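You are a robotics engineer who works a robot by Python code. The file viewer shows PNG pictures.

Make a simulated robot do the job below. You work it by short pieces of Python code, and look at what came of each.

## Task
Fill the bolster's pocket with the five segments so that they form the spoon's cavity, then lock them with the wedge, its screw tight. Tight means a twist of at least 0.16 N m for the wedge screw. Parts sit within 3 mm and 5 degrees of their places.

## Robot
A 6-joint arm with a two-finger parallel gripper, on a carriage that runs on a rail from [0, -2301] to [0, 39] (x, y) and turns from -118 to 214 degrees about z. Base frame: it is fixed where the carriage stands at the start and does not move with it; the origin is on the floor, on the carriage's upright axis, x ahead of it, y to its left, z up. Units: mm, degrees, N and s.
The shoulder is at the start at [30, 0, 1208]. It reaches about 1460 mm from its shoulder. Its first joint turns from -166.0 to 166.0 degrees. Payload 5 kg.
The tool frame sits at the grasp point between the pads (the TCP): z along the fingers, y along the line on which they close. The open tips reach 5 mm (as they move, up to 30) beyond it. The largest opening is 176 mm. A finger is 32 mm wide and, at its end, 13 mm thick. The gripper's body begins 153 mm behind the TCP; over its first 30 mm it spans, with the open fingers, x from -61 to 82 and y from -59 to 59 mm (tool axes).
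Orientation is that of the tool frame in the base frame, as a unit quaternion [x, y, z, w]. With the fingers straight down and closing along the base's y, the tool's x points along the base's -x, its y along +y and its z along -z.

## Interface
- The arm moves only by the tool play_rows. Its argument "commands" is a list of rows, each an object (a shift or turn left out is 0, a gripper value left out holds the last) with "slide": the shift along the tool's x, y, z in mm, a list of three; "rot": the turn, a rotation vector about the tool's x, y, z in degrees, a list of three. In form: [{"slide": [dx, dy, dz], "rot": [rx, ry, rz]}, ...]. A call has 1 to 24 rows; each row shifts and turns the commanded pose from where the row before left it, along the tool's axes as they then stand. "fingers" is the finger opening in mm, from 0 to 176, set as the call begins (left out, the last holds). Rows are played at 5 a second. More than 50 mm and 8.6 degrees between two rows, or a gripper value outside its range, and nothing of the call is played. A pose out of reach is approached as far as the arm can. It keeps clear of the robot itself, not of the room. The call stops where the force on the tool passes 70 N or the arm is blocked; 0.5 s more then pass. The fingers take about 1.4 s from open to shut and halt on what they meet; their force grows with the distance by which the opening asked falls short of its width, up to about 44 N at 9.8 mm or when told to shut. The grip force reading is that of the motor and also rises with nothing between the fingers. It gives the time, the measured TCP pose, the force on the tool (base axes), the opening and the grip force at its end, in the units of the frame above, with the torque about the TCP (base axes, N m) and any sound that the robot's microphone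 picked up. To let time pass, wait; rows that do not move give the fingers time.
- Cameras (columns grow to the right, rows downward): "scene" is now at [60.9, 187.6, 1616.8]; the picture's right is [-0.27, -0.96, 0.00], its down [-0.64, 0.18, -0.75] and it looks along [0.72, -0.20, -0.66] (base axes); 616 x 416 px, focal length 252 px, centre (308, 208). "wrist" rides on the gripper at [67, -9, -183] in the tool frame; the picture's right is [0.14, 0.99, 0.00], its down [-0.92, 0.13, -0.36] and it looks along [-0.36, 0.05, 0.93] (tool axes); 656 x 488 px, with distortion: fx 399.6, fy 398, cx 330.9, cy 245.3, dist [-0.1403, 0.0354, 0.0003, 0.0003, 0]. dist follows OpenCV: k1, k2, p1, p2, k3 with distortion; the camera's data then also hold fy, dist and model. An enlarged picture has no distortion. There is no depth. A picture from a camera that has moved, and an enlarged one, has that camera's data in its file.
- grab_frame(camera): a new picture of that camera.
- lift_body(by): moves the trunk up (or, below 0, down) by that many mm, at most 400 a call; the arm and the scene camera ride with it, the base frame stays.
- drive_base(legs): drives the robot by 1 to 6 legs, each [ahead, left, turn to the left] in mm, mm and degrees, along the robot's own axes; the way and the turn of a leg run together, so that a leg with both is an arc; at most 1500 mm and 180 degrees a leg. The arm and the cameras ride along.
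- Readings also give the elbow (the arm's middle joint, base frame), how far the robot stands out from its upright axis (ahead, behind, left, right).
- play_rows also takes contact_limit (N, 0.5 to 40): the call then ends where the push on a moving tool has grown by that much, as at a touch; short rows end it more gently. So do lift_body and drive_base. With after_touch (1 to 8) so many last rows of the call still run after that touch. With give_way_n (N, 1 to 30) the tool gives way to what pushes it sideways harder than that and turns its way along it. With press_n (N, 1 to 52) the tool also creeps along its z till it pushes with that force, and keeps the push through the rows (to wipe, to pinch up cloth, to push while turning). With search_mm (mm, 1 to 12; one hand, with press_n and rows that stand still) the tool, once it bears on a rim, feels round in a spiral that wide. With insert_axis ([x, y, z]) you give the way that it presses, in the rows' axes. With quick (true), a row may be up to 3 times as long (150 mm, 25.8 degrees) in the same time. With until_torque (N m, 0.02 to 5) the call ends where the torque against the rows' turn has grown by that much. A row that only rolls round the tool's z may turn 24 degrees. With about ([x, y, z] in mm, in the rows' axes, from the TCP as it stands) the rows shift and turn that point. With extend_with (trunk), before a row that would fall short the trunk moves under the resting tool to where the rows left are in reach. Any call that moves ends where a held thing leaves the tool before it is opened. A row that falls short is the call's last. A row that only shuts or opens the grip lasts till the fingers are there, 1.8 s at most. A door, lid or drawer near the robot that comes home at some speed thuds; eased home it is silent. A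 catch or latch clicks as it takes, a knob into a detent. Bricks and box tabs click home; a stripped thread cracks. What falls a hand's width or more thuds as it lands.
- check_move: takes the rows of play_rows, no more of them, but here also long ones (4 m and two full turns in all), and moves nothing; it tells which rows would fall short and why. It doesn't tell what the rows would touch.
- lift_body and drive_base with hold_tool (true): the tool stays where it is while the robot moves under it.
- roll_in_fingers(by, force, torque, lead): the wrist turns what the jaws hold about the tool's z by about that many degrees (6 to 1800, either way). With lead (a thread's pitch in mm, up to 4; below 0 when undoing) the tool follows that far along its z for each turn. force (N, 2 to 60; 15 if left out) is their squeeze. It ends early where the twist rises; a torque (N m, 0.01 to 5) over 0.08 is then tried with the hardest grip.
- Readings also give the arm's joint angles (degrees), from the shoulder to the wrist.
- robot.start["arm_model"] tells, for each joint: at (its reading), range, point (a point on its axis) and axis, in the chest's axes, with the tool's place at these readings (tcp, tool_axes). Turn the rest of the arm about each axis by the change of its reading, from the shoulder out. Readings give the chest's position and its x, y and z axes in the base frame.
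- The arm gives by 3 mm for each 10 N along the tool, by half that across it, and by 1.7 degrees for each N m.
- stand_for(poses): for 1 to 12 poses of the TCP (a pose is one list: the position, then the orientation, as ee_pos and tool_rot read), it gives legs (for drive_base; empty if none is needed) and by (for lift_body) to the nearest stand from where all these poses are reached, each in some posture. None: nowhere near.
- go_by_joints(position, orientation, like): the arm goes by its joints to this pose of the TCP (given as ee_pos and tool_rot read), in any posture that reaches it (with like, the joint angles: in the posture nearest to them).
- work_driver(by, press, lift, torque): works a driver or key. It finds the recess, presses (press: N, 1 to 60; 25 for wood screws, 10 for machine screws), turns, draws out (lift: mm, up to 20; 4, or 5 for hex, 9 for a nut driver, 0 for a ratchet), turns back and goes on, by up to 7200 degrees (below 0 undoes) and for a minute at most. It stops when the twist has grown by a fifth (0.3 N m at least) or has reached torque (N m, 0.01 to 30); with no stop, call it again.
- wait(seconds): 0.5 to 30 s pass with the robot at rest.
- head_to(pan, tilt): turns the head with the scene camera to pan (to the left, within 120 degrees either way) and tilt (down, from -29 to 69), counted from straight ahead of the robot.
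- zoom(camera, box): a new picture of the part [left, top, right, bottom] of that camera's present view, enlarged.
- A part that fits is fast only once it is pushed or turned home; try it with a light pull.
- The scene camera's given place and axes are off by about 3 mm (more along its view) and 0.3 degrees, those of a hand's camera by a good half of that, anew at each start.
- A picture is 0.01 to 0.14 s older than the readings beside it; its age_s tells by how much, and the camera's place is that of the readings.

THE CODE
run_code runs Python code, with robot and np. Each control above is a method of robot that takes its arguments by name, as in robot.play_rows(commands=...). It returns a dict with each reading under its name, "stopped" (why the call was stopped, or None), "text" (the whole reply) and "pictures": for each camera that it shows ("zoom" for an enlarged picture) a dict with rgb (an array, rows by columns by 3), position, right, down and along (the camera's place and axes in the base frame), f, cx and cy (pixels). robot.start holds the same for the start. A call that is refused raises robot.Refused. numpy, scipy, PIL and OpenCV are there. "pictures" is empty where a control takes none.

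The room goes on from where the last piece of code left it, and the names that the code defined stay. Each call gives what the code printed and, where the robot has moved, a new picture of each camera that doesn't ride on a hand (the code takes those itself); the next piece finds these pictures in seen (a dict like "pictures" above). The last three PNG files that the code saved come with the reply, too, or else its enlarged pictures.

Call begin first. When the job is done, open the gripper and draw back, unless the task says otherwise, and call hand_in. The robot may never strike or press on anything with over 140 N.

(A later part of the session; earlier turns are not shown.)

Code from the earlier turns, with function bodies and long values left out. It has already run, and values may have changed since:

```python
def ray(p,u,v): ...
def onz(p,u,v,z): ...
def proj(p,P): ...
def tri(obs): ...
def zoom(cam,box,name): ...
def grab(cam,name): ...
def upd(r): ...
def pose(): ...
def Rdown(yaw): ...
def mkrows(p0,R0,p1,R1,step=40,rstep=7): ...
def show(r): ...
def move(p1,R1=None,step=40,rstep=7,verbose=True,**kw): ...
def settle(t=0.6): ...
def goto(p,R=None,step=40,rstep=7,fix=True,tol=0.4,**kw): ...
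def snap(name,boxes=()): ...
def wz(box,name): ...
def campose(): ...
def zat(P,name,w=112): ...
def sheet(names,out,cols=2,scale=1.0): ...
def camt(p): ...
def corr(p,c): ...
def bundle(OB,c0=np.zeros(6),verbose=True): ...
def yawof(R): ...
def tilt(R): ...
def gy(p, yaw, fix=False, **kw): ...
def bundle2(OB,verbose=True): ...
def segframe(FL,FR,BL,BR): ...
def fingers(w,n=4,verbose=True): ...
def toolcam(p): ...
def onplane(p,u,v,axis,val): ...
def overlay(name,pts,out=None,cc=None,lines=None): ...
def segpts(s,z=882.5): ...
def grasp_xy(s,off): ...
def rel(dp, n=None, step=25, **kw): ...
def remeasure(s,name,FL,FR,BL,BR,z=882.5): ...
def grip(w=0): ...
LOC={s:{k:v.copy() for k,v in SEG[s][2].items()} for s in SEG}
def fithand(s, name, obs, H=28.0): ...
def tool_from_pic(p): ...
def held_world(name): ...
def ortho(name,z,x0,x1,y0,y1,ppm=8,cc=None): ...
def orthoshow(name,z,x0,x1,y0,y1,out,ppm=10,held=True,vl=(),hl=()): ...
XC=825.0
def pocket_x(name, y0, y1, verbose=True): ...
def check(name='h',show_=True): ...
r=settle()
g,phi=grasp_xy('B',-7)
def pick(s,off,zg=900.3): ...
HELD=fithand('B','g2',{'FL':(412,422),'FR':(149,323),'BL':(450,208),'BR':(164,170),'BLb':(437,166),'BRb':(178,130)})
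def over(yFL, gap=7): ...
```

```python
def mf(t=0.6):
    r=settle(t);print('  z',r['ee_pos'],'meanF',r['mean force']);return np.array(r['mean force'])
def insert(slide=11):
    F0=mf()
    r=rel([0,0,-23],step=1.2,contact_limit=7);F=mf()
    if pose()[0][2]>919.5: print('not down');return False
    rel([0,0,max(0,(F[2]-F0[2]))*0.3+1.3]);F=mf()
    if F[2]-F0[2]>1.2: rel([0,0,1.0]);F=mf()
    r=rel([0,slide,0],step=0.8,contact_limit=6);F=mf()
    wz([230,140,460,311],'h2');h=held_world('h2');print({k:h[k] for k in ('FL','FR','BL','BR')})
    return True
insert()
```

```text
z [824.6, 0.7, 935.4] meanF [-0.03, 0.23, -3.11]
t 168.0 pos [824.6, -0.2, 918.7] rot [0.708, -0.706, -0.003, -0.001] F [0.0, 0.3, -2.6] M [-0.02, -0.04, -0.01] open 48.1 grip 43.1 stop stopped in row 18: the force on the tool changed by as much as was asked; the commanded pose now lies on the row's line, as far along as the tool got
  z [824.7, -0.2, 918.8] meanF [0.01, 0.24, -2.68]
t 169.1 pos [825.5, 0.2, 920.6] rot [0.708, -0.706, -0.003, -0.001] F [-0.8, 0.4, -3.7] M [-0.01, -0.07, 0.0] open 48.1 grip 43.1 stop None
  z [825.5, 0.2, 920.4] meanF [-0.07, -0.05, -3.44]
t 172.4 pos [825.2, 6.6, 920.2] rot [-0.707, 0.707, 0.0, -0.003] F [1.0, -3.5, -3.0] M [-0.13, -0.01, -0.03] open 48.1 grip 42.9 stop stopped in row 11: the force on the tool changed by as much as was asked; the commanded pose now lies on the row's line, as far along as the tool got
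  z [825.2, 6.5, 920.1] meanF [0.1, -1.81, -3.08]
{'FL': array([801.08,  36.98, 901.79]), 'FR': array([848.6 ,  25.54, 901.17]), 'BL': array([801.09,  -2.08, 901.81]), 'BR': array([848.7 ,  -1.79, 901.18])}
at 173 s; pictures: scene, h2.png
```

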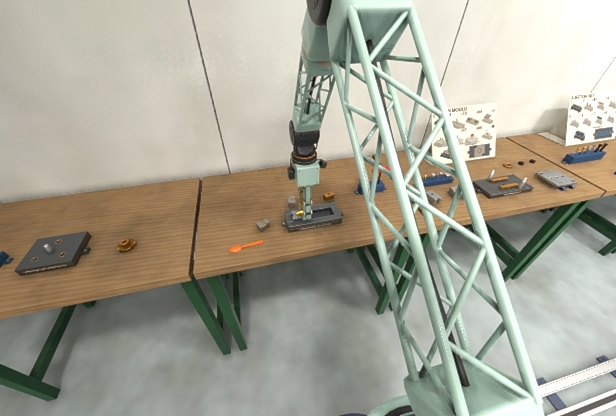

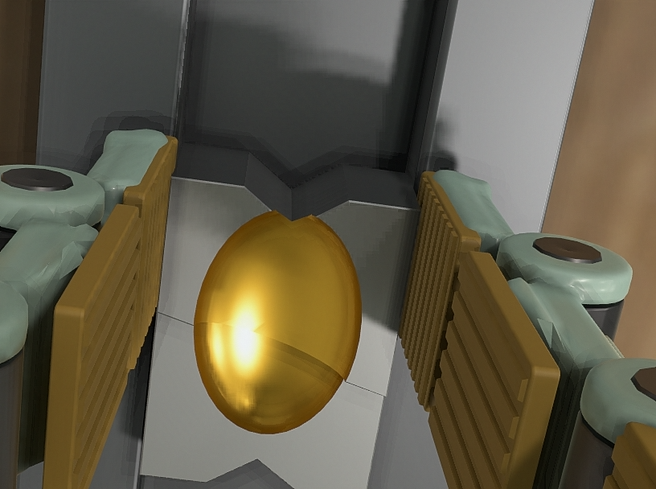

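```python
def release():
    rel([0,0,-5],step=0.7,contact_limit=5);mf()
    fingers(58,4);rel([0,0,15],step=5);rel([0,0,25]);fingers(64,2)
    wz([215,90,475,283],'h3')
release()
rel([0,0,70])
g,phi=grasp_xy('D',-6);print(g,phi)
gy([*g,1025],phi);gy([*g,960],phi)
snap('w14');zat([*g,878],'D5',130);overlay('D5',segpts('D'))
```

```text
t 174.7 pos [826.1, 7.4, 918.7] rot [0.708, -0.707, 0.0, 0.002] F [0.6, -1.8, -2.8] M [-0.12, -0.04, -0.03] open 48.1 grip 43.5 stop stopped in row 6: the force on the tool changed by as much as was asked; the commanded pose now lies on the row's line, as far along as the tool got
  z [826.1, 7.4, 918.7] meanF [0.39, -1.84, -2.93]
t 176.5 pos [824.0, 6.9, 917.9] rot [0.71, -0.704, 0.0, 0.002] F [0.7, 0.3, -0.2] M [0.01, -0.02, 0.0] open 58.2 grip 0.1 stop None
t 177.5 pos [823.9, 7.5, 933.9] rot [0.71, -0.704, 0.0, 0.002] F [-0.3, 0.4, 0.2] M [0.01, -0.05, 0.03] open 58.2 grip 0.1 stop None
t 178.2 pos [823.5, 6.3, 958.8] rot [0.71, -0.704, 0.0, 0.002] F [0.8, 0.8, -0.4] M [-0.02, 0.08, 0.01] open 58.2 grip 0.0 stop None
t 178.9 pos [823.4, 6.3, 959.2] rot [0.71, -0.704, 0.0, 0.002] F [-0.6, 0.1, -0.3] M [0.0, 0.0, -0.01] open 64.0 grip 0.1 stop None
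t 180.1 pos [825.6, 5.2, 1028.0] rot [0.71, -0.704, 0.0, 0.002] F [-0.6, 0.3, 0.5] M [0.0, -0.02, 0.02] open 64.0 grip 0.0 stop None
[1035.75 -356.9 ] 40.172538684098605
t 183.4 pos [1032.3, -357.7, 1023.2] rot [-0.341, 0.94, 0.002, 0.0] F [0.3, -0.5, -0.1] M [0.01, 0.04, 0.0] open 64.0 grip 0.0 stop None
t 184.8 pos [1038.1, -355.1, 961.4] rot [-0.345, 0.939, 0.001, 0.002] F [0.5, 0.4, 0.7] M [0.03, 0.02, 0.01] open 64.0 grip 0.1 stop None
at 185 s; pictures: scene, h3.png, w14.png, D5.png
```

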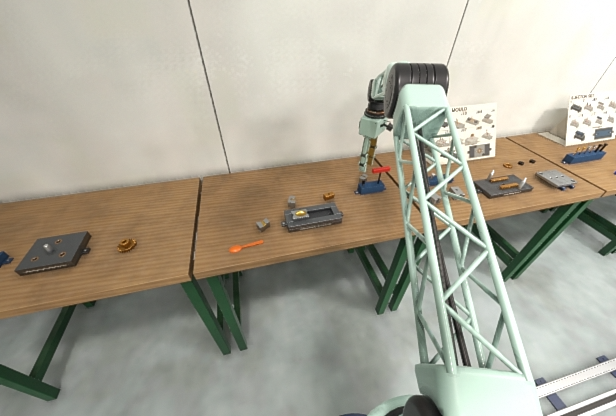

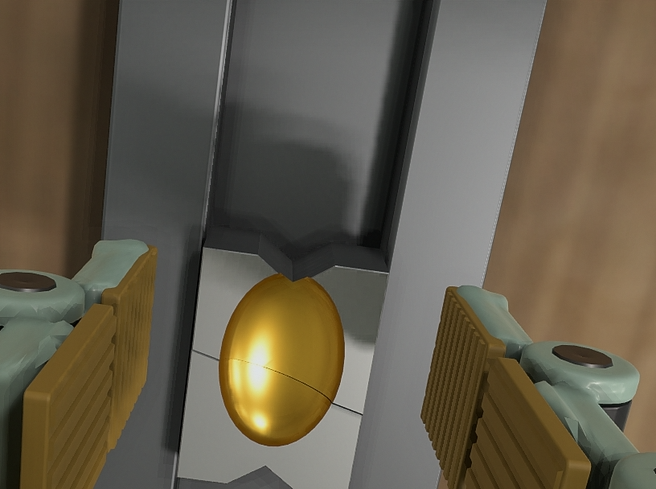

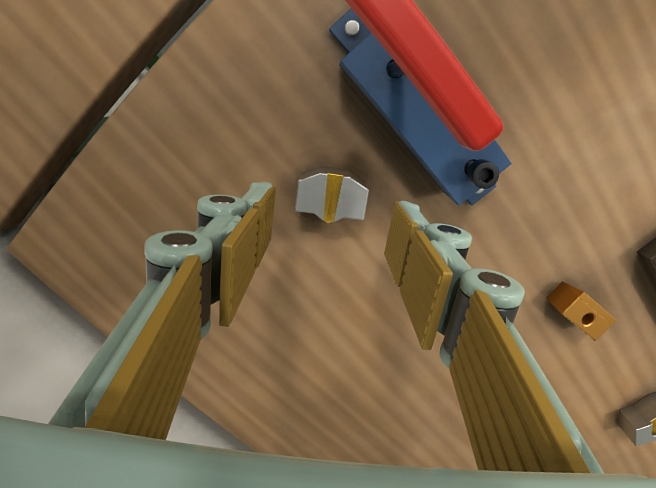

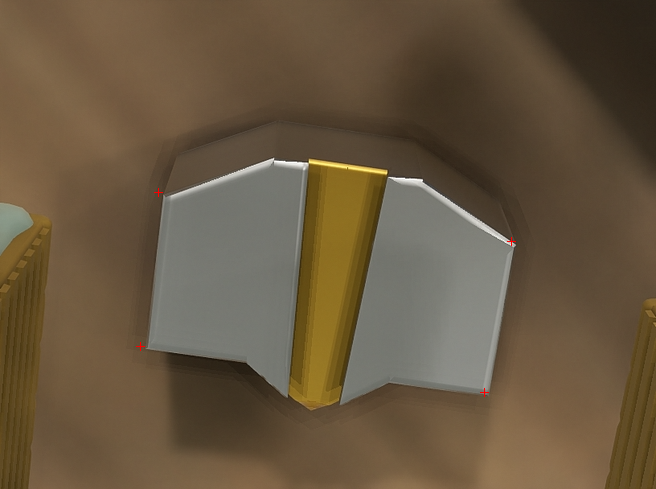

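```python
pick('D',-6.5)
```

```text
t 188.2 pos [1035.6, -357.0, 920.5] rot [-0.345, 0.939, 0.002, 0.002] F [0.1, 0.2, -0.1] M [-0.02, -0.01, 0.0] open 64.0 grip 0.1 stop None
t 189.9 pos [1034.6, -358.3, 900.9] rot [-0.34, 0.94, -0.002, -0.002] F [1.1, -0.3, 0.2] M [0.01, -0.04, 0.02] open 64.0 grip 0.1 stop None
t 191.4 pos [1034.7, -358.1, 900.7] rot [-0.34, 0.94, -0.002, -0.002] F [-0.4, -0.2, -0.2] M [-0.01, -0.03, -0.02] open 52.4 grip 0.6 stop None
t 193.4 pos [1034.7, -358.1, 900.8] rot [-0.34, 0.94, -0.003, -0.002] F [0.1, -0.1, 0.0] M [0.05, 0.01, 0.02] open 47.8 grip 43.4 stop None
t 194.5 pos [1034.6, -357.6, 915.9] rot [-0.34, 0.94, -0.003, -0.002] F [-0.1, 0.1, -2.5] M [0.0, 0.06, 0.03] open 47.8 grip 43.4 stop None
t 195.3 pos [1034.6, -357.3, 945.8] rot [-0.34, 0.94, -0.003, -0.002] F [-0.6, -0.6, -2.5] M [-0.01, 0.03, 0.0] open 47.8 grip 43.7 stop None
[0.25, 0.27, -3.07]
at 196 s; pictures: scene, g.png, g2.png
```

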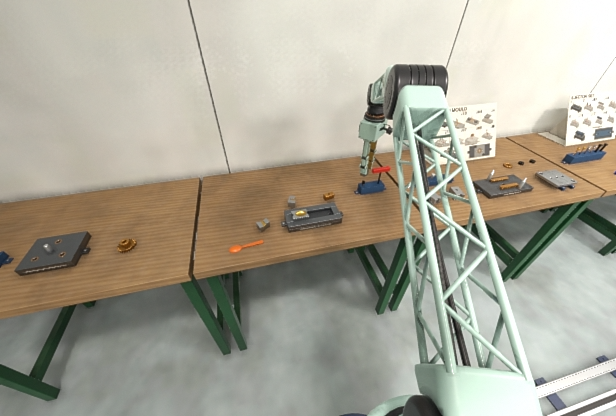

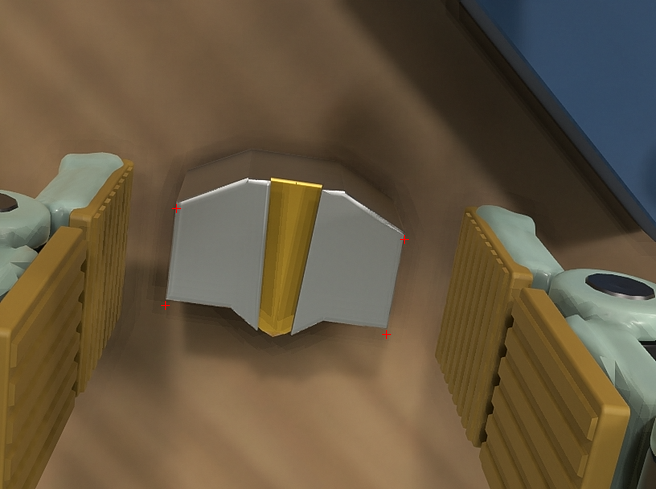

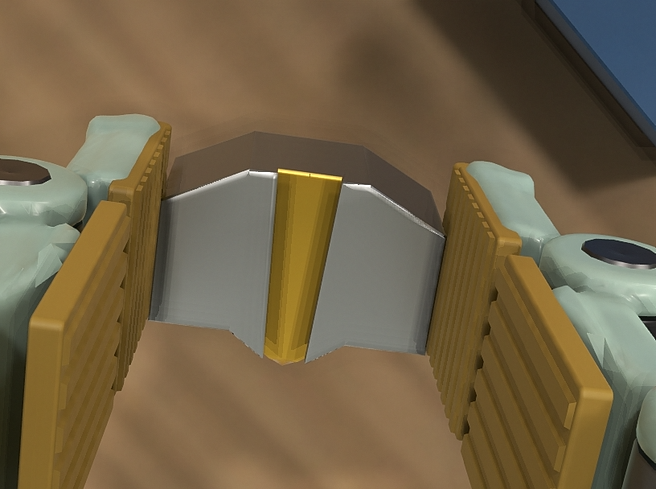

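```python
HELD=fithand('D','g2',{'FL':(425,354),'FR':(150,319),'BL':(445,238),'BR':(161,202),'BLb':(431,192),'BRb':(176,157)})
rel([0,0,95]);gy([900,-120,1035],70)
over(-2.3)
```

```text
in hand [-6.55  0.62 20.88 -0.21  0.51 -0.19] res px [-0.9  0.1 -0.8  1.1  0.7 -0.   0.5 -0.9 -0.6 -1.   1.   0.7]
t 197.6 pos [1033.6, -356.2, 1042.6] rot [-0.34, 0.94, -0.003, -0.002] F [0.2, -0.7, -2.4] M [0.02, 0.04, -0.04] open 47.8 grip 43.1 stop None
t 200.0 pos [900.9, -119.8, 1035.9] rot [-0.575, 0.818, 0.0, 0.001] F [-0.7, -0.5, -3.4] M [0.02, 0.01, 0.01] open 47.8 grip 43.7 stop None
t 201.7 pos [825.0, -30.1, 1037.8] rot [0.707, -0.707, -0.001, 0.001] F [0.5, 0.2, -3.5] M [0.0, -0.04, -0.01] open 47.8 grip 43.1 stop None
t 203.3 pos [828.0, -26.4, 947.2] rot [0.707, -0.707, -0.001, 0.001] F [-0.5, -0.2, -2.1] M [-0.06, 0.0, 0.0] open 47.8 grip 42.6 stop None
t 204.5 pos [822.7, -25.0, 937.2] rot [0.707, -0.707, 0.003, 0.0] F [0.0, 1.0, -3.1] M [-0.02, 0.04, 0.0] open 47.8 grip 43.3 stop None
edges [[-54.5, 772.45, 875.85], [-75.5, 772.45, 875.95]]
pocket x 824.18 lean -0.14 | part x 822.51 lean -0.14 | dx 1.66 | bottom z 887.8 | tool tilt [ 0.06 -0.19] yaw 89.95
{'FLb': array([798.55,  -7.48, 887.73]), 'FRb': array([846.43,  -7.18, 887.6 ]), 'BLb': array([798.64, -28.87, 887.99]), 'BRb': array([846.44, -28.66, 887.86])}
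t 205.6 pos [824.9, -22.7, 937.3] rot [0.707, -0.707, 0.002, 0.0] F [0.1, -0.3, -2.8] M [-0.02, 0.07, 0.0] open 47.8 grip 43.5 stop None
edges [[-52.3, 773.85, 877.45], [-73.3, 773.95, 877.45]]
pocket x 825.68 lean -0.14 | part x 825.26 lean -0.19 | dx 0.42 | bottom z 888.1 | tool tilt [ 0.12 -0.19] yaw 90.00
{'FLb': array([801.28,  -6.31, 888.  ]), 'FRb': array([849.16,  -5.96, 887.92]), 'BLb': array([801.4 , -27.69, 888.26]), 'BRb': array([849.19, -27.44, 888.18])}
at 206 s; pictures: scene, h.png, o.png
```

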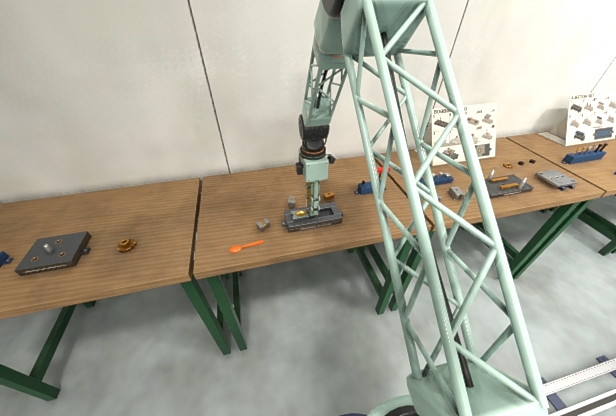

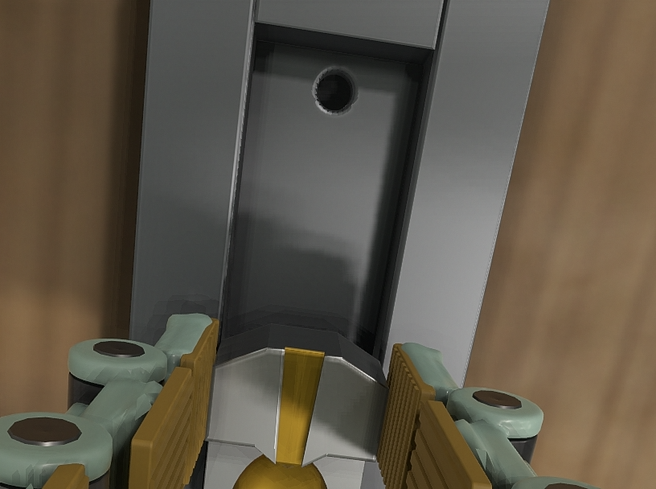

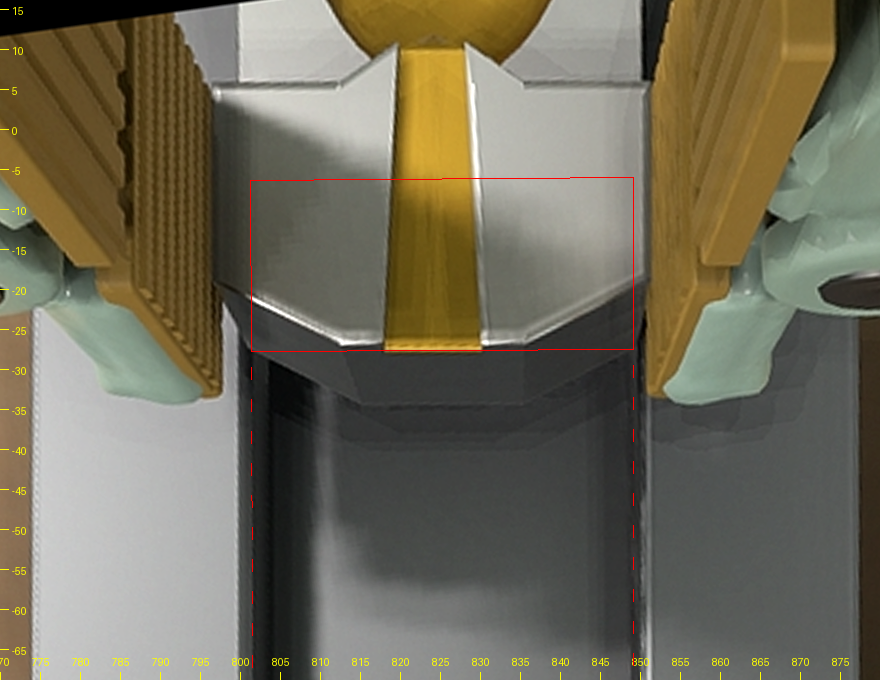

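```python
rel([0.3,-1,0]);insert(9)
```

```text
t 206.9 pos [825.8, -26.0, 937.0] rot [0.707, -0.707, 0.002, 0.0] F [0.4, -1.4, -2.8] M [0.02, 0.01, -0.02] open 47.8 grip 43.3 stop None
  z [825.9, -25.9, 937.1] meanF [-0.21, 0.18, -2.63]
t 211.9 pos [824.2, -25.8, 920.5] rot [0.707, -0.707, 0.003, 0.0] F [-0.4, 0.1, -3.1] M [-0.01, -0.04, -0.01] open 47.8 grip 42.7 stop stopped in row 20: the force on the tool changed by as much as was asked; the commanded pose now lies on the row's line, as far along as the tool got
  z [824.3, -25.8, 920.5] meanF [0.02, -0.09, -2.97]
not down
at 212 s; pictures: scene
```

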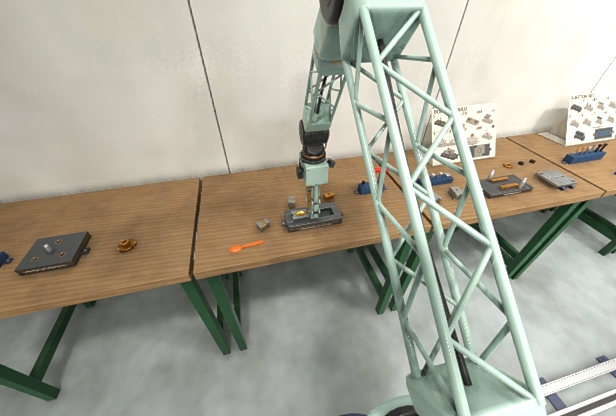

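```python
def slidein(slide):
    r=rel([0,slide,0],step=0.8,contact_limit=6);F=mf()
    wz([230,140,460,311],'h2');h=held_world('h2');print({k:h[k] for k in ('FL','FR','BL','BR')})
rel([0,0,1]);mf();slidein(10)
```

```text
t 213.6 pos [824.3, -25.8, 920.5] rot [0.707, -0.707, 0.002, 0.0] F [0.8, 0.8, -1.5] M [0.01, 0.08, 0.0] open 47.8 grip 43.3 stop None
  z [824.3, -25.8, 920.5] meanF [-0.19, 0.47, -2.27]
t 216.6 pos [823.9, -20.1, 919.6] rot [0.707, -0.707, 0.004, 0.0] F [-1.2, -2.1, -3.5] M [-0.09, -0.04, -0.01] open 47.8 grip 43.3 stop stopped in row 9: the force on the tool changed by as much as was asked; the commanded pose now lies on the row's line, as far along as the tool got
  z [823.9, -20.1, 919.5] meanF [-0.45, -2.6, -3.14]
{'FL': array([801.35,  -2.74, 898.75]), 'FR': array([849.23,  -2.42, 898.73]), 'BL': array([801.46, -24.13, 899.06]), 'BR': array([849.25, -23.9 , 899.05])}
at 217 s; pictures: scene, h2.png
```

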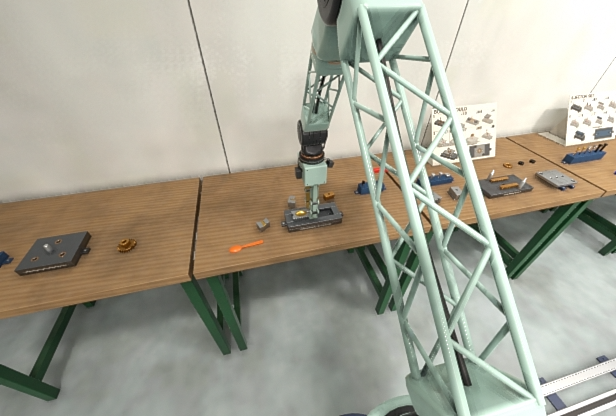

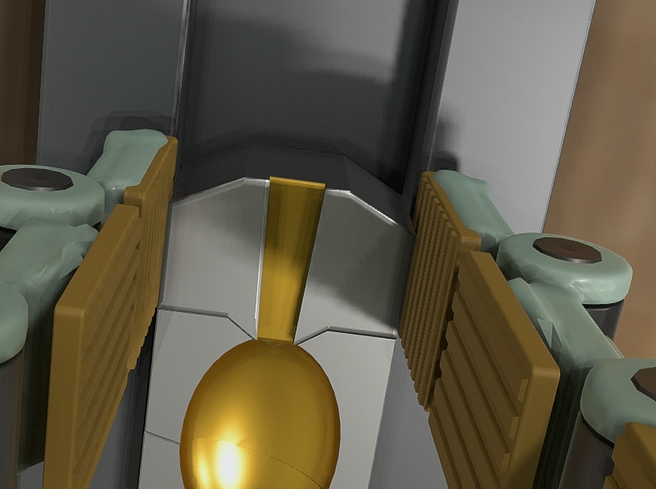

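```python
release()
g,phi=grasp_xy('C',-1.5);print(g,phi)
gy([*g,955],phi);settle()
zat([*g,878],'C5',140);overlay('C5',segpts('C'))
```

```text
t 218.7 pos [823.9, -20.1, 919.3] rot [0.707, -0.707, 0.004, 0.0] F [0.4, -1.0, -2.5] M [-0.08, 0.0, -0.04] open 47.8 grip 42.9 stop stopped in row 5: the force on the tool changed by as much as was asked; the commanded pose now lies on the row's line, as far along as the tool got
  z [823.9, -20.2, 919.2] meanF [-0.02, -0.5, -2.79]
t 220.4 pos [823.9, -19.8, 919.2] rot [0.707, -0.707, 0.003, 0.0] F [-0.2, 0.7, 0.0] M [-0.01, 0.0, 0.02] open 58.0 grip 0.0 stop None
t 221.4 pos [824.8, -20.3, 934.8] rot [0.707, -0.707, 0.003, 0.0] F [-0.9, 0.3, 0.6] M [-0.01, -0.03, -0.02] open 58.0 grip 0.0 stop None
t 222.7 pos [826.4, -19.9, 958.4] rot [0.707, -0.707, 0.003, 0.0] F [-0.9, 0.6, -0.6] M [0.02, 0.0, 0.01] open 58.0 grip 0.0 stop None
t 224.1 pos [825.8, -20.1, 958.4] rot [0.707, -0.707, 0.003, 0.0] F [0.5, 1.2, 0.3] M [0.0, -0.04, 0.0] open 64.7 grip 0.0 stop None
[829.09 184.37] 20.373046246510576
t 227.0 pos [828.4, 184.7, 957.7] rot [-0.177, 0.984, 0.004, 0.0] F [-0.2, -0.5, -0.3] M [0.01, -0.02, 0.0] open 64.0 grip 0.0 stop None
at 228 s; pictures: scene, h3.png, C5.png
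```

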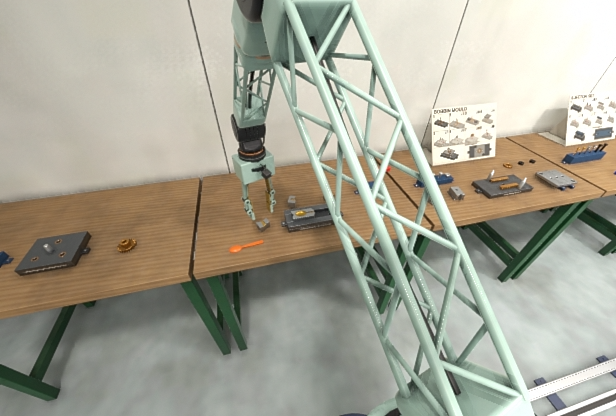

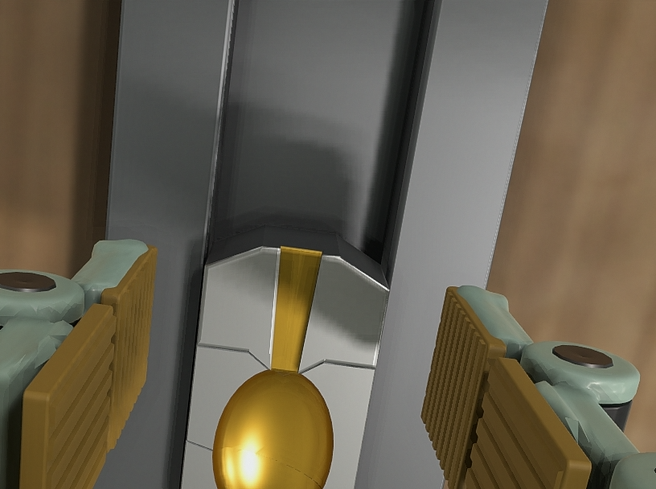

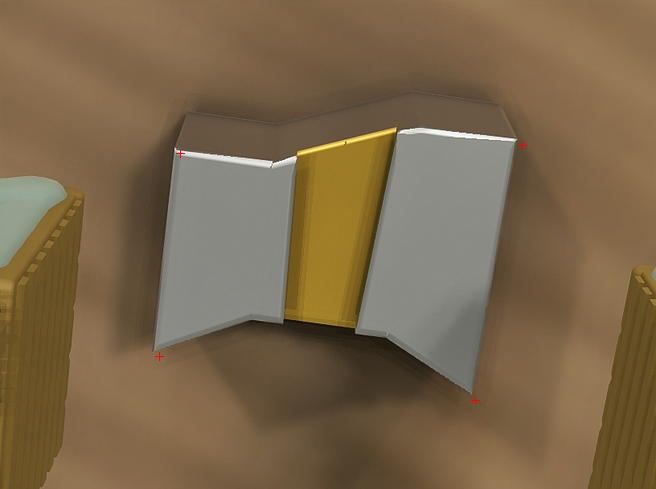

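```python
pick('C',-1.5)
```

```text
t 230.0 pos [829.5, 184.5, 920.3] rot [-0.177, 0.984, 0.002, 0.0] F [-0.6, 0.4, -1.0] M [-0.02, 0.01, -0.01] open 64.6 grip 0.1 stop None
t 231.6 pos [828.4, 186.1, 899.7] rot [-0.177, 0.984, -0.002, -0.002] F [-0.2, -0.2, 0.0] M [-0.03, -0.01, 0.0] open 63.9 grip 0.1 stop None
t 233.1 pos [828.2, 185.9, 899.9] rot [-0.177, 0.984, -0.002, -0.002] F [-0.2, 0.0, -0.2] M [0.0, 0.01, -0.01] open 51.9 grip 0.0 stop None
t 234.9 pos [828.3, 185.8, 900.0] rot [-0.177, 0.984, -0.002, -0.002] F [0.4, -0.6, 0.0] M [-0.01, -0.01, 0.0] open 47.8 grip 42.9 stop None
t 236.0 pos [828.6, 185.6, 915.8] rot [-0.177, 0.984, -0.002, -0.002] F [0.2, 0.3, -2.8] M [0.01, 0.0, 0.01] open 47.8 grip 42.9 stop None
t 236.8 pos [829.2, 186.8, 944.8] rot [-0.177, 0.984, -0.003, -0.001] F [-0.3, -0.8, -3.1] M [0.01, 0.0, 0.0] open 47.8 grip 43.2 stop None
[-0.06, -0.16, -3.37]
at 237 s; pictures: scene, g.png, g2.png
```

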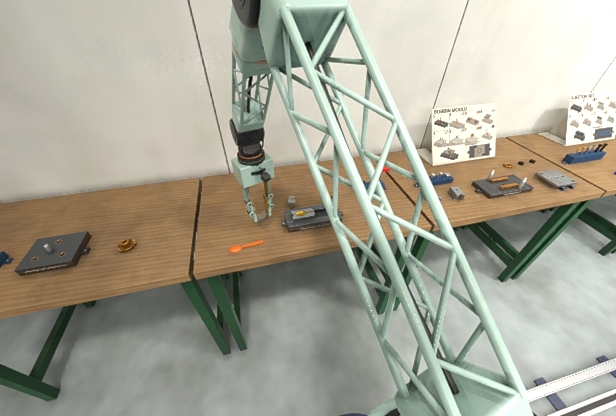

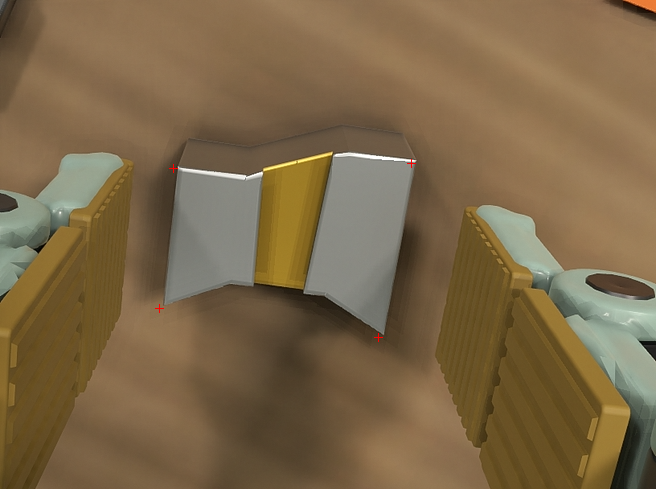

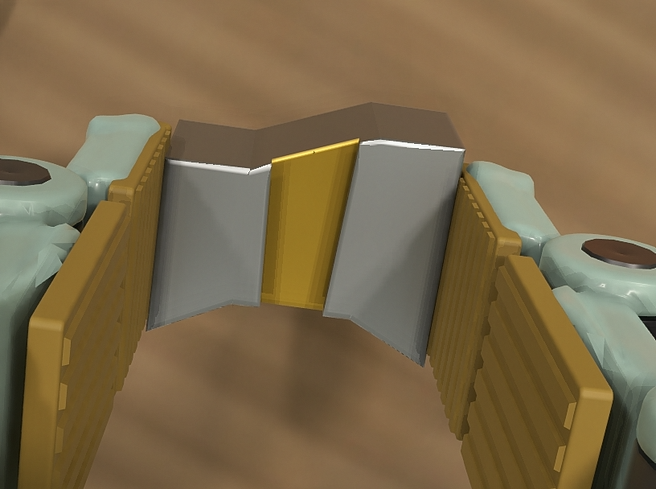

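```python
HELD=fithand('C','g2',{'FL':(424,367),'FR':(147,331),'BL':(464,150),'BR':(166,159),'BLb':(448,113),'BRb':(180,120)})
def over(yFL,gap=7,zend=937.5):
    l=HELD['R']@np.array([*LOC[HELD['s']]['FL'],0])+HELD['t']
    y=yFL-gap+l[0];x=XC+HELD['t'][1]
    gy([x,y,965],90,step=25,rstep=5);settle(1)
    move([x,y,950],Rdown(90),step=5);settle(1);move([x,y,zend],Rdown(90),step=3,contact_limit=6);settle()
    for i in range(3):
        dx=check();dy=yFL-gap-held_world('h')['FLb'][1]
        if abs(dx)<0.45 and abs(dy)<1.5:break
        rel([dx,dy if abs(dy)>1 else 0,0]);settle()
rel([0,0,20])
over(-24.2)
```

```text
in hand [-1.14  0.62 18.09 -0.39  0.03 -0.32] res px [-0.5  0.5  1.6  0.5  0.7  0.3 -1.3 -1.  -1.  -0.1  0.6 -0.2]
t 238.0 pos [826.9, 184.4, 963.5] rot [-0.177, 0.984, -0.002, -0.002] F [-0.4, -0.1, -3.5] M [0.02, 0.03, 0.0] open 47.8 grip 43.1 stop None
t 241.7 pos [827.8, -47.4, 965.4] rot [-0.706, 0.708, -0.001, 0.0] F [0.3, 0.2, -3.6] M [0.0, -0.02, 0.02] open 47.8 grip 42.7 stop None
t 243.8 pos [825.5, -50.0, 949.6] rot [0.709, -0.705, 0.001, 0.0] F [0.1, 0.5, -3.3] M [0.01, 0.02, 0.01] open 47.8 grip 42.7 stop None
t 246.2 pos [824.9, -50.3, 936.9] rot [-0.706, 0.708, 0.001, 0.005] F [0.3, -0.4, -3.0] M [0.04, 0.0, 0.0] open 47.8 grip 42.9 stop None
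edges [[-82.87295592143708, 773.25, 876.75], [-103.87295592143708, 773.25, 876.75]]
pocket x 825.00 lean 0.00 | part x 824.78 lean -0.05 | dx 0.22 | bottom z 891.5 | tool tilt [0.19 0.45] yaw 89.73
{'FLb': array([801.05, -30.87, 891.75]), 'FRb': array([848.48, -31.07, 891.59]), 'BLb': array([800.92, -69.37, 891.47]), 'BRb': array([848.68, -61.57, 891.36])}
at 247 s; pictures: scene, h.png, o.png
```

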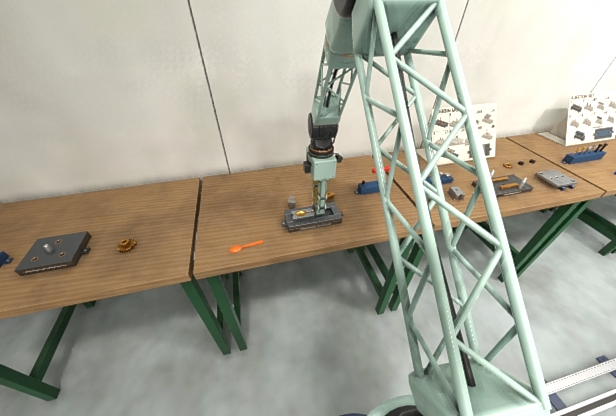

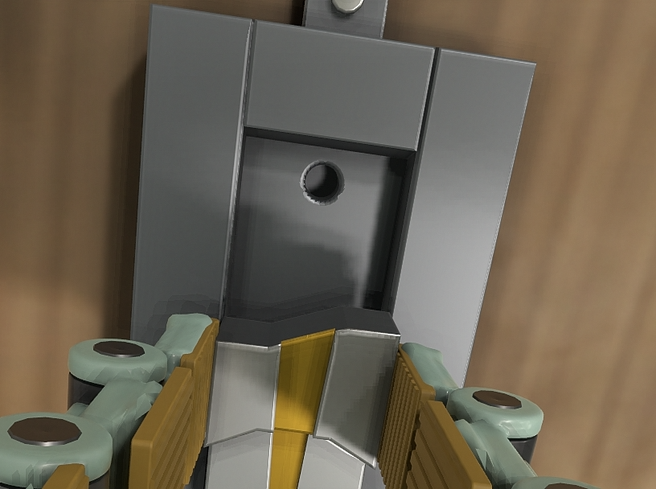

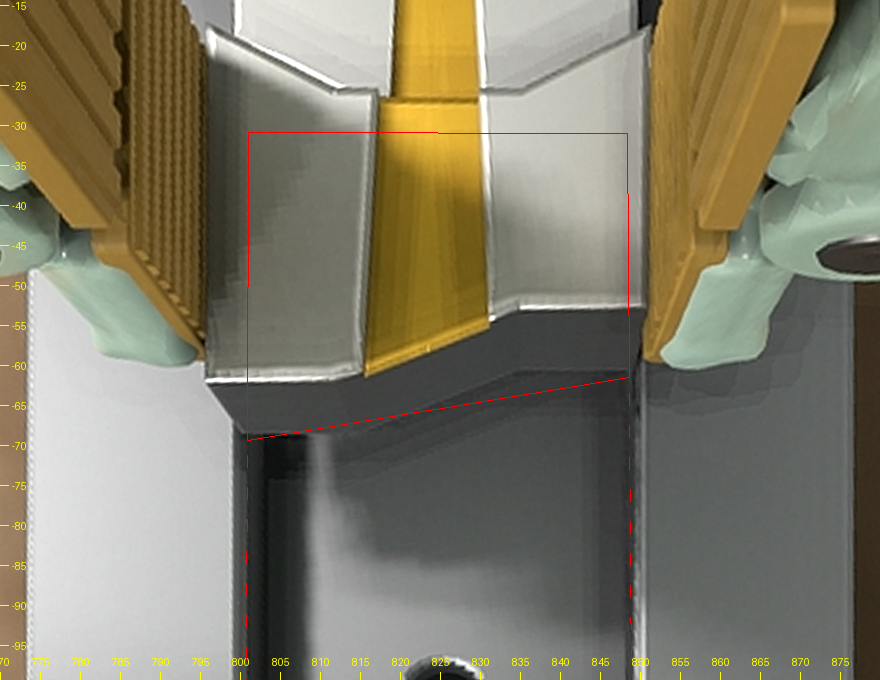

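```python
def insert(slide=11,zmax=921):
    F0=mf()
    r=rel([0,0,-25],step=1.2,contact_limit=7);F=mf()
    if pose()[0][2]>zmax: print('not down');return False
    rel([0,0,max(0,(F[2]-F0[2]))*0.3+1.2]);F=mf()
    if F[2]-F0[2]>1.2: rel([0,0,1.0]);F=mf()
    slidein(slide);return True
insert(12)
```

```text
z [824.8, -50.4, 937.2] meanF [0.1, 0.03, -3.32]
t 252.1 pos [826.1, -50.4, 917.3] rot [-0.706, 0.708, 0.0, 0.003] F [0.6, 0.6, -2.8] M [0.0, 0.0, 0.0] open 47.8 grip 42.9 stop stopped in row 21: the force on the tool changed by as much as was asked; the commanded pose now lies on the row's line, as far along as the tool got
  z [826.2, -50.4, 917.3] meanF [-0.39, 0.09, -2.53]
t 253.1 pos [824.4, -48.3, 919.2] rot [-0.706, 0.708, 0.0, 0.003] F [0.8, -0.5, -2.0] M [-0.04, 0.03, 0.02] open 47.8 grip 43.1 stop None
  z [824.4, -48.4, 919.1] meanF [-0.62, 0.12, -3.49]
t 256.7 pos [824.6, -43.3, 919.0] rot [0.708, -0.706, 0.0, 0.001] F [-0.4, -3.9, -3.2] M [-0.11, -0.02, 0.04] open 47.8 grip 42.8 stop stopped in row 12: the force on the tool changed by as much as was asked; the commanded pose now lies on the row's line, as far along as the tool got
  z [824.6, -43.4, 919.0] meanF [-0.78, -2.41, -3.19]
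{'FL': array([801.65, -24.52, 902.46]), 'FR': array([849.08, -24.48, 902.02]), 'BL': array([801.71, -63.02, 902.44]), 'BR': array([849.43, -54.98, 902.  ])}
at 257 s; pictures: scene, h2.png
```

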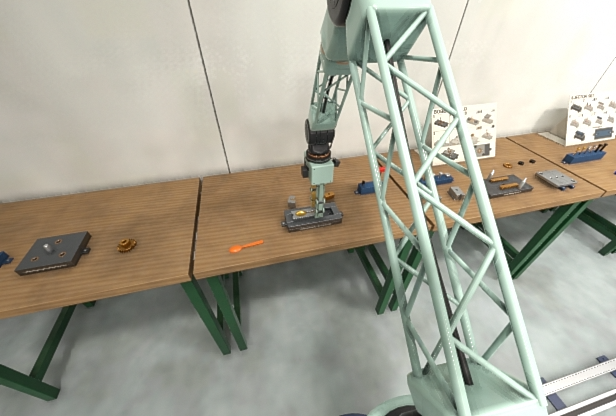

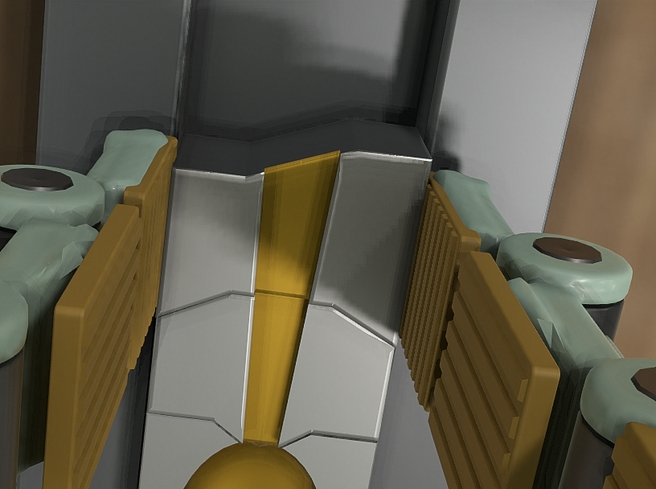

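```python
release()
g,phi=grasp_xy('E',-6.5);print(g,phi)
gy([*g,960],phi);settle(1)
zat([*g,878],'E5',140);overlay('E5',segpts('E'))
```

```text
t 259.0 pos [825.2, -43.8, 918.0] rot [0.708, -0.706, 0.001, 0.001] F [-0.3, -0.8, -2.4] M [-0.01, -0.01, 0.01] open 47.8 grip 42.9 stop stopped in row 6: the force on the tool changed by as much as was asked; the commanded pose now lies on the row's line, as far along as the tool got
  z [825.3, -44.2, 918.1] meanF [-0.08, -0.57, -2.44]
t 260.7 pos [826.7, -42.6, 917.5] rot [0.707, -0.707, -0.001, -0.002] F [0.4, -0.3, -1.0] M [0.01, 0.02, 0.0] open 58.0 grip 0.0 stop None
t 261.8 pos [825.4, -43.2, 932.0] rot [0.707, -0.707, -0.001, -0.002] F [0.0, 0.5, -0.3] M [0.01, -0.01, 0.02] open 58.0 grip 0.2 stop None
t 262.6 pos [825.3, -44.0, 958.2] rot [0.708, -0.706, 0.001, -0.002] F [0.1, 0.6, 0.7] M [-0.01, -0.07, 0.04] open 58.0 grip 0.0 stop None
t 263.4 pos [825.7, -44.0, 958.6] rot [0.708, -0.706, 0.001, -0.002] F [-0.2, 0.1, 0.9] M [0.0, 0.0, 0.0] open 63.6 grip 0.0 stop None
[951.35  45.22] -112.21379302488396
t 271.3 pos [951.4, 45.9, 958.4] rot [0.83, 0.558, 0.0, 0.002] F [0.0, -0.3, -0.3] M [-0.02, 0.04, 0.0] open 64.6 grip 0.0 stop None
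at 272 s; pictures: scene, h3.png, E5.png
```

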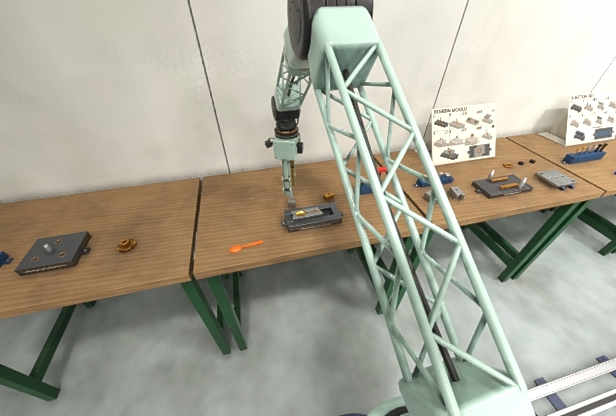

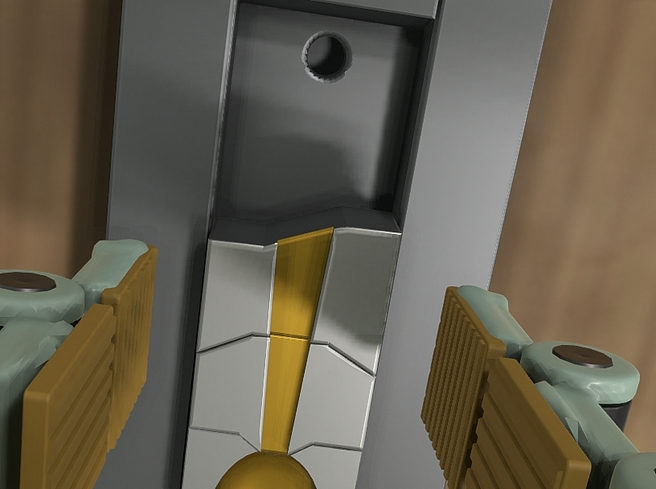

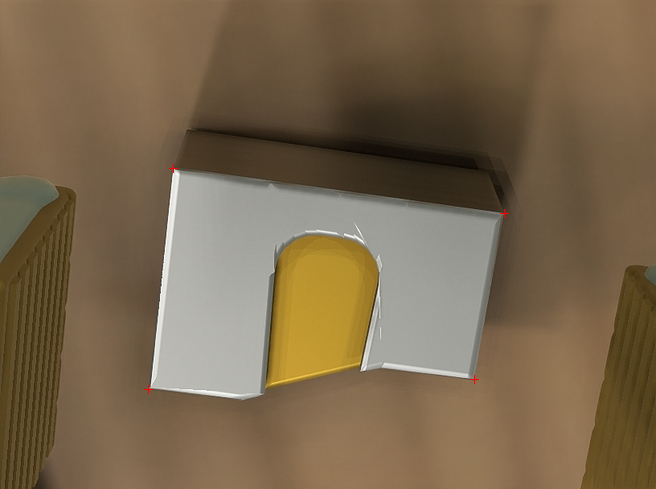

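```python
pick('E',-6.5)
```

```text
t 275.5 pos [952.8, 43.0, 921.5] rot [0.832, 0.555, -0.003, -0.001] F [0.0, 0.3, 1.6] M [0.04, -0.02, -0.01] open 64.0 grip 0.0 stop None
t 277.2 pos [948.7, 45.8, 899.6] rot [0.829, 0.559, 0.0, 0.002] F [-0.2, 0.3, 0.8] M [0.05, -0.05, 0.0] open 64.0 grip 0.1 stop None
t 278.7 pos [948.9, 45.7, 899.6] rot [0.83, 0.558, 0.004, -0.003] F [0.6, 0.2, -0.4] M [-0.02, -0.01, 0.0] open 52.0 grip 0.1 stop None
t 280.5 pos [949.1, 45.6, 899.6] rot [0.83, 0.558, 0.005, -0.002] F [0.7, -0.8, -0.2] M [-0.01, -0.01, 0.0] open 47.8 grip 43.1 stop None
t 281.6 pos [950.5, 45.7, 915.0] rot [0.829, 0.559, 0.005, -0.002] F [0.1, -0.4, -3.5] M [0.04, 0.02, -0.01] open 47.8 grip 43.1 stop None
t 282.4 pos [951.0, 45.1, 944.3] rot [0.83, 0.558, 0.005, -0.002] F [-0.1, 0.3, -4.3] M [0.05, 0.04, -0.03] open 47.8 grip 43.3 stop None
[0.15, 0.13, -3.05]
at 283 s; pictures: scene, g.png, g2.png
```

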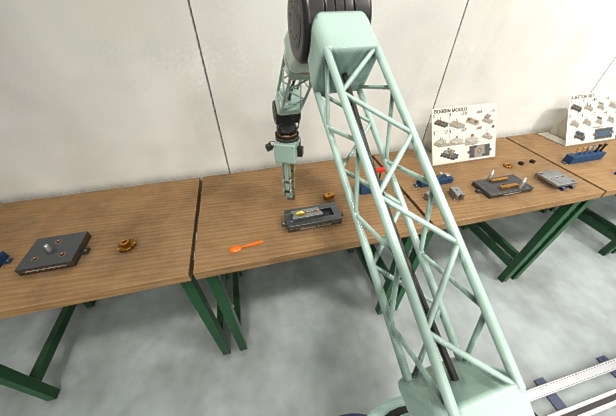

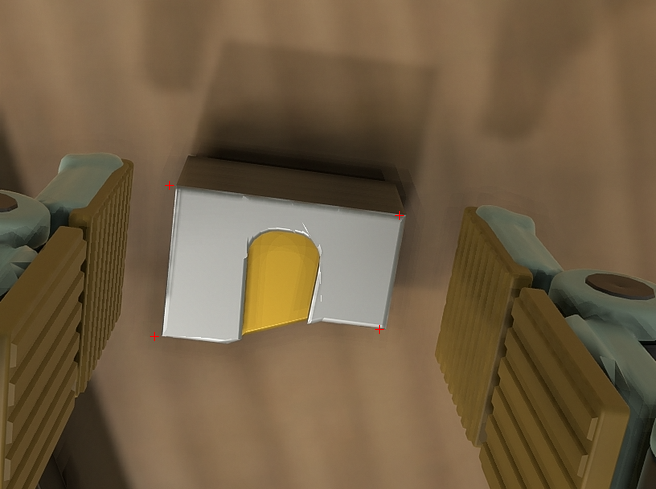

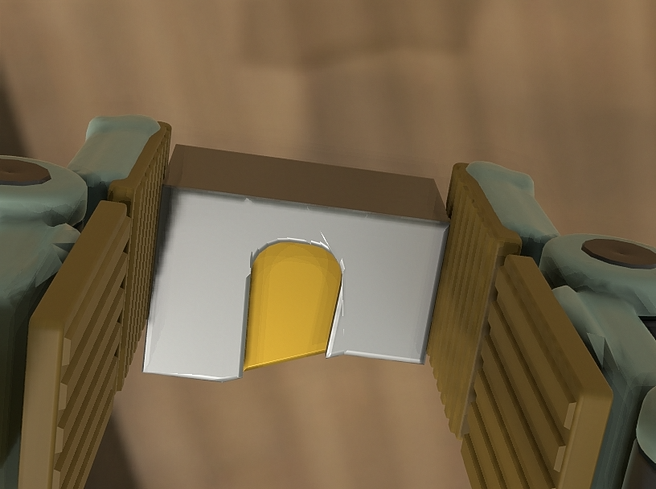

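```python
HELD=fithand('E','g2',{'FL':(424,363),'FR':(143,372),'BL':(449,223),'BR':(162,185),'BLb':(435,179),'BRb':(177,144)})
rel([0,0,25]);gy([890,-20,970],-10)
over(-63.0)
```

```text
in hand [-7.31  0.51 18.78 -0.39 -0.03 -0.17] res px [-0.3  0.3 -0.3 -0.5  1.1 -0.1 -0.4  0.3 -0.7 -0.6  0.6  0.6]
t 283.6 pos [951.8, 46.8, 970.0] rot [0.829, 0.56, 0.004, 0.0] F [0.1, -0.2, -4.0] M [-0.03, 0.13, 0.0] open 47.8 grip 43.2 stop None
t 287.9 pos [888.7, -20.9, 970.4] rot [0.088, 0.996, -0.004, -0.001] F [-1.0, 0.3, -3.5] M [0.01, 0.0, -0.01] open 47.8 grip 43.7 stop None
t 293.0 pos [824.4, -87.2, 964.3] rot [-0.706, 0.708, 0.003, 0.001] F [-0.2, -0.5, -4.1] M [-0.02, 0.04, 0.0] open 47.8 grip 43.4 stop None
t 295.0 pos [826.0, -88.2, 950.0] rot [0.708, -0.706, 0.001, -0.003] F [0.5, 0.0, -2.8] M [-0.03, -0.01, 0.0] open 47.8 grip 43.1 stop None
t 297.4 pos [827.3, -87.7, 936.4] rot [0.708, -0.706, 0.003, 0.002] F [-0.1, -0.6, -2.6] M [0.0, 0.05, 0.02] open 47.8 grip 42.8 stop None
edges [[-113.75, 772.75, 876.55], [-127.90000000000002, 772.75, 876.55]]
pocket x 824.65 lean 0.00 | part x 825.67 lean -0.31 | dx -1.02 | bottom z 890.9 | tool tilt [ 0.06 -0.35] yaw 90.13
{'FLb': array([801.72, -70.37, 890.98]), 'FRb': array([849.46, -61.9 , 890.66]), 'BLb': array([801.84, -95.83, 891.12]), 'BRb': array([849.65, -95.42, 890.84])}
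t 298.5 pos [824.4, -87.3, 937.7] rot [0.708, -0.706, 0.003, 0.002] F [-0.6, 0.4, -3.2] M [-0.02, -0.05, 0.01] open 47.8 grip 43.3 stop None
edges [[-113.5, 772.75, 876.75], [-127.75, 772.75, 876.75]]
pocket x 824.75 lean 0.00 | part x 823.97 lean -0.29 | dx 0.78 | bottom z 891.3 | tool tilt [-0.07 -0.4 ] yaw 90.11
{'FLb': array([800.02, -70.26, 891.38]), 'FRb': array([847.77, -61.81, 890.94]), 'BLb': array([800.14, -95.72, 891.55]), 'BRb': array([847.94, -95.33, 891.16])}
t 299.6 pos [825.8, -88.0, 936.8] rot [0.708, -0.706, 0.002, 0.002] F [0.1, 0.6, -2.8] M [0.0, 0.05, 0.03] open 47.8 grip 43.5 stop None
edges [[-114.0, 773.35, 876.85], [-128.0, 773.35, 876.85]]
pocket x 825.10 lean 0.00 | part x 825.25 lean -0.38 | dx -0.15 | bottom z 890.1 | tool tilt [-0.07 -0.36] yaw 90.21
{'FLb': array([801.28, -69.67, 890.24]), 'FRb': array([849.02, -61.14, 889.8 ]), 'BLb': array([801.44, -95.13, 890.38]), 'BRb': array([849.25, -94.66, 889.99])}
at 300 s; pictures: scene, h.png, o.png
```

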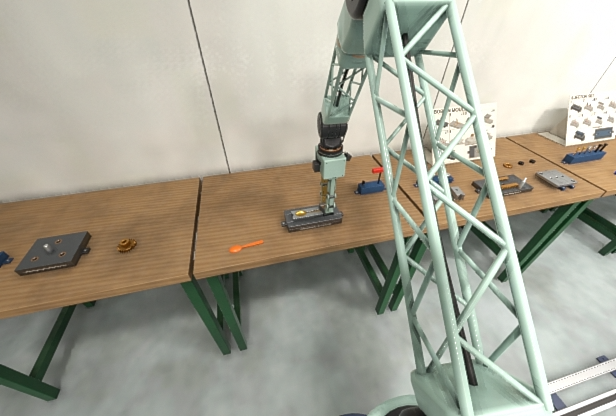

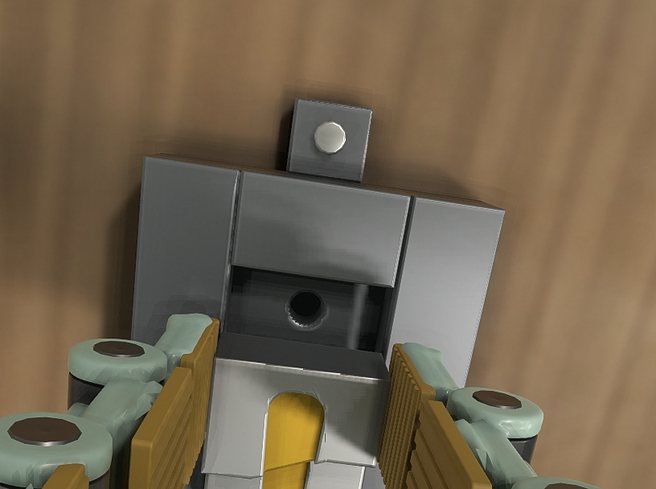

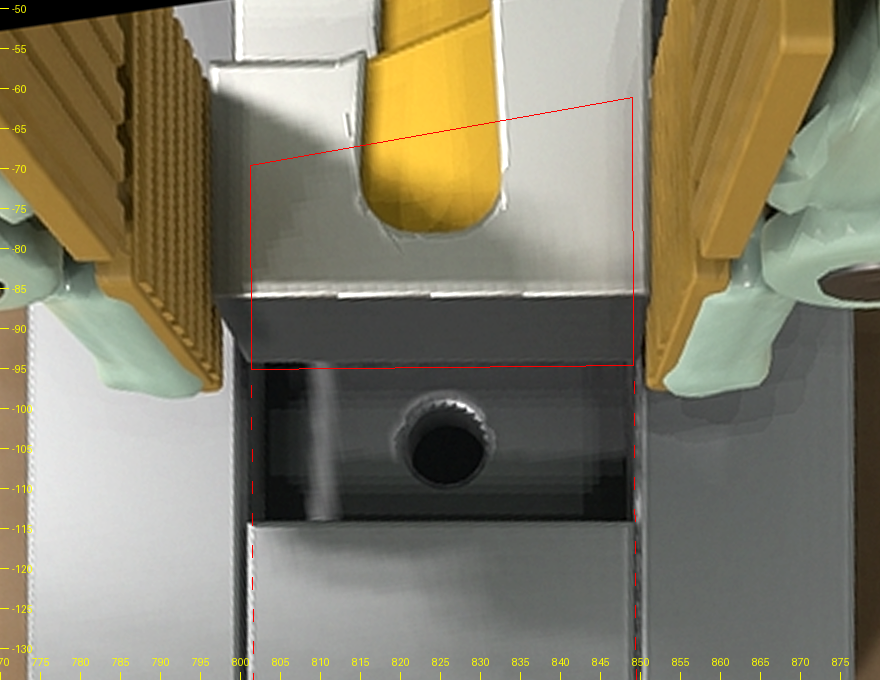

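```python
insert(12)
```

```text
z [825.7, -88.0, 936.7] meanF [-0.21, -0.14, -3.46]
t 305.4 pos [824.5, -88.6, 918.6] rot [0.708, -0.706, 0.003, 0.001] F [-0.5, -0.5, -3.0] M [-0.07, 0.0, -0.01] open 47.8 grip 43.1 stop stopped in row 20: the force on the tool changed by as much as was asked; the commanded pose now lies on the row's line, as far along as the tool got
  z [824.6, -88.6, 918.6] meanF [-0.19, 0.27, -2.7]
t 306.2 pos [824.6, -88.6, 918.6] rot [0.708, -0.706, 0.002, 0.003] F [-0.3, 0.6, -3.2] M [-0.03, 0.05, 0.0] open 47.8 grip 43.1 stop None
  z [824.6, -88.6, 918.6] meanF [-0.04, -0.2, -2.67]
t 309.5 pos [824.3, -81.4, 918.2] rot [0.708, -0.706, 0.003, 0.003] F [0.2, -2.2, -3.8] M [-0.05, 0.01, 0.01] open 47.8 grip 42.8 stop stopped in row 11: the force on the tool changed by as much as was asked; the commanded pose now lies on the row's line, as far along as the tool got
  z [824.3, -81.4, 918.2] meanF [-1.05, -2.11, -2.67]
{'FL': array([802.32, -63.75, 899.67]), 'FR': array([850.08, -55.34, 899.31]), 'BL': array([802.42, -89.21, 899.82]), 'BR': array([850.22, -88.86, 899.51])}
at 310 s; pictures: scene, h2.png
```

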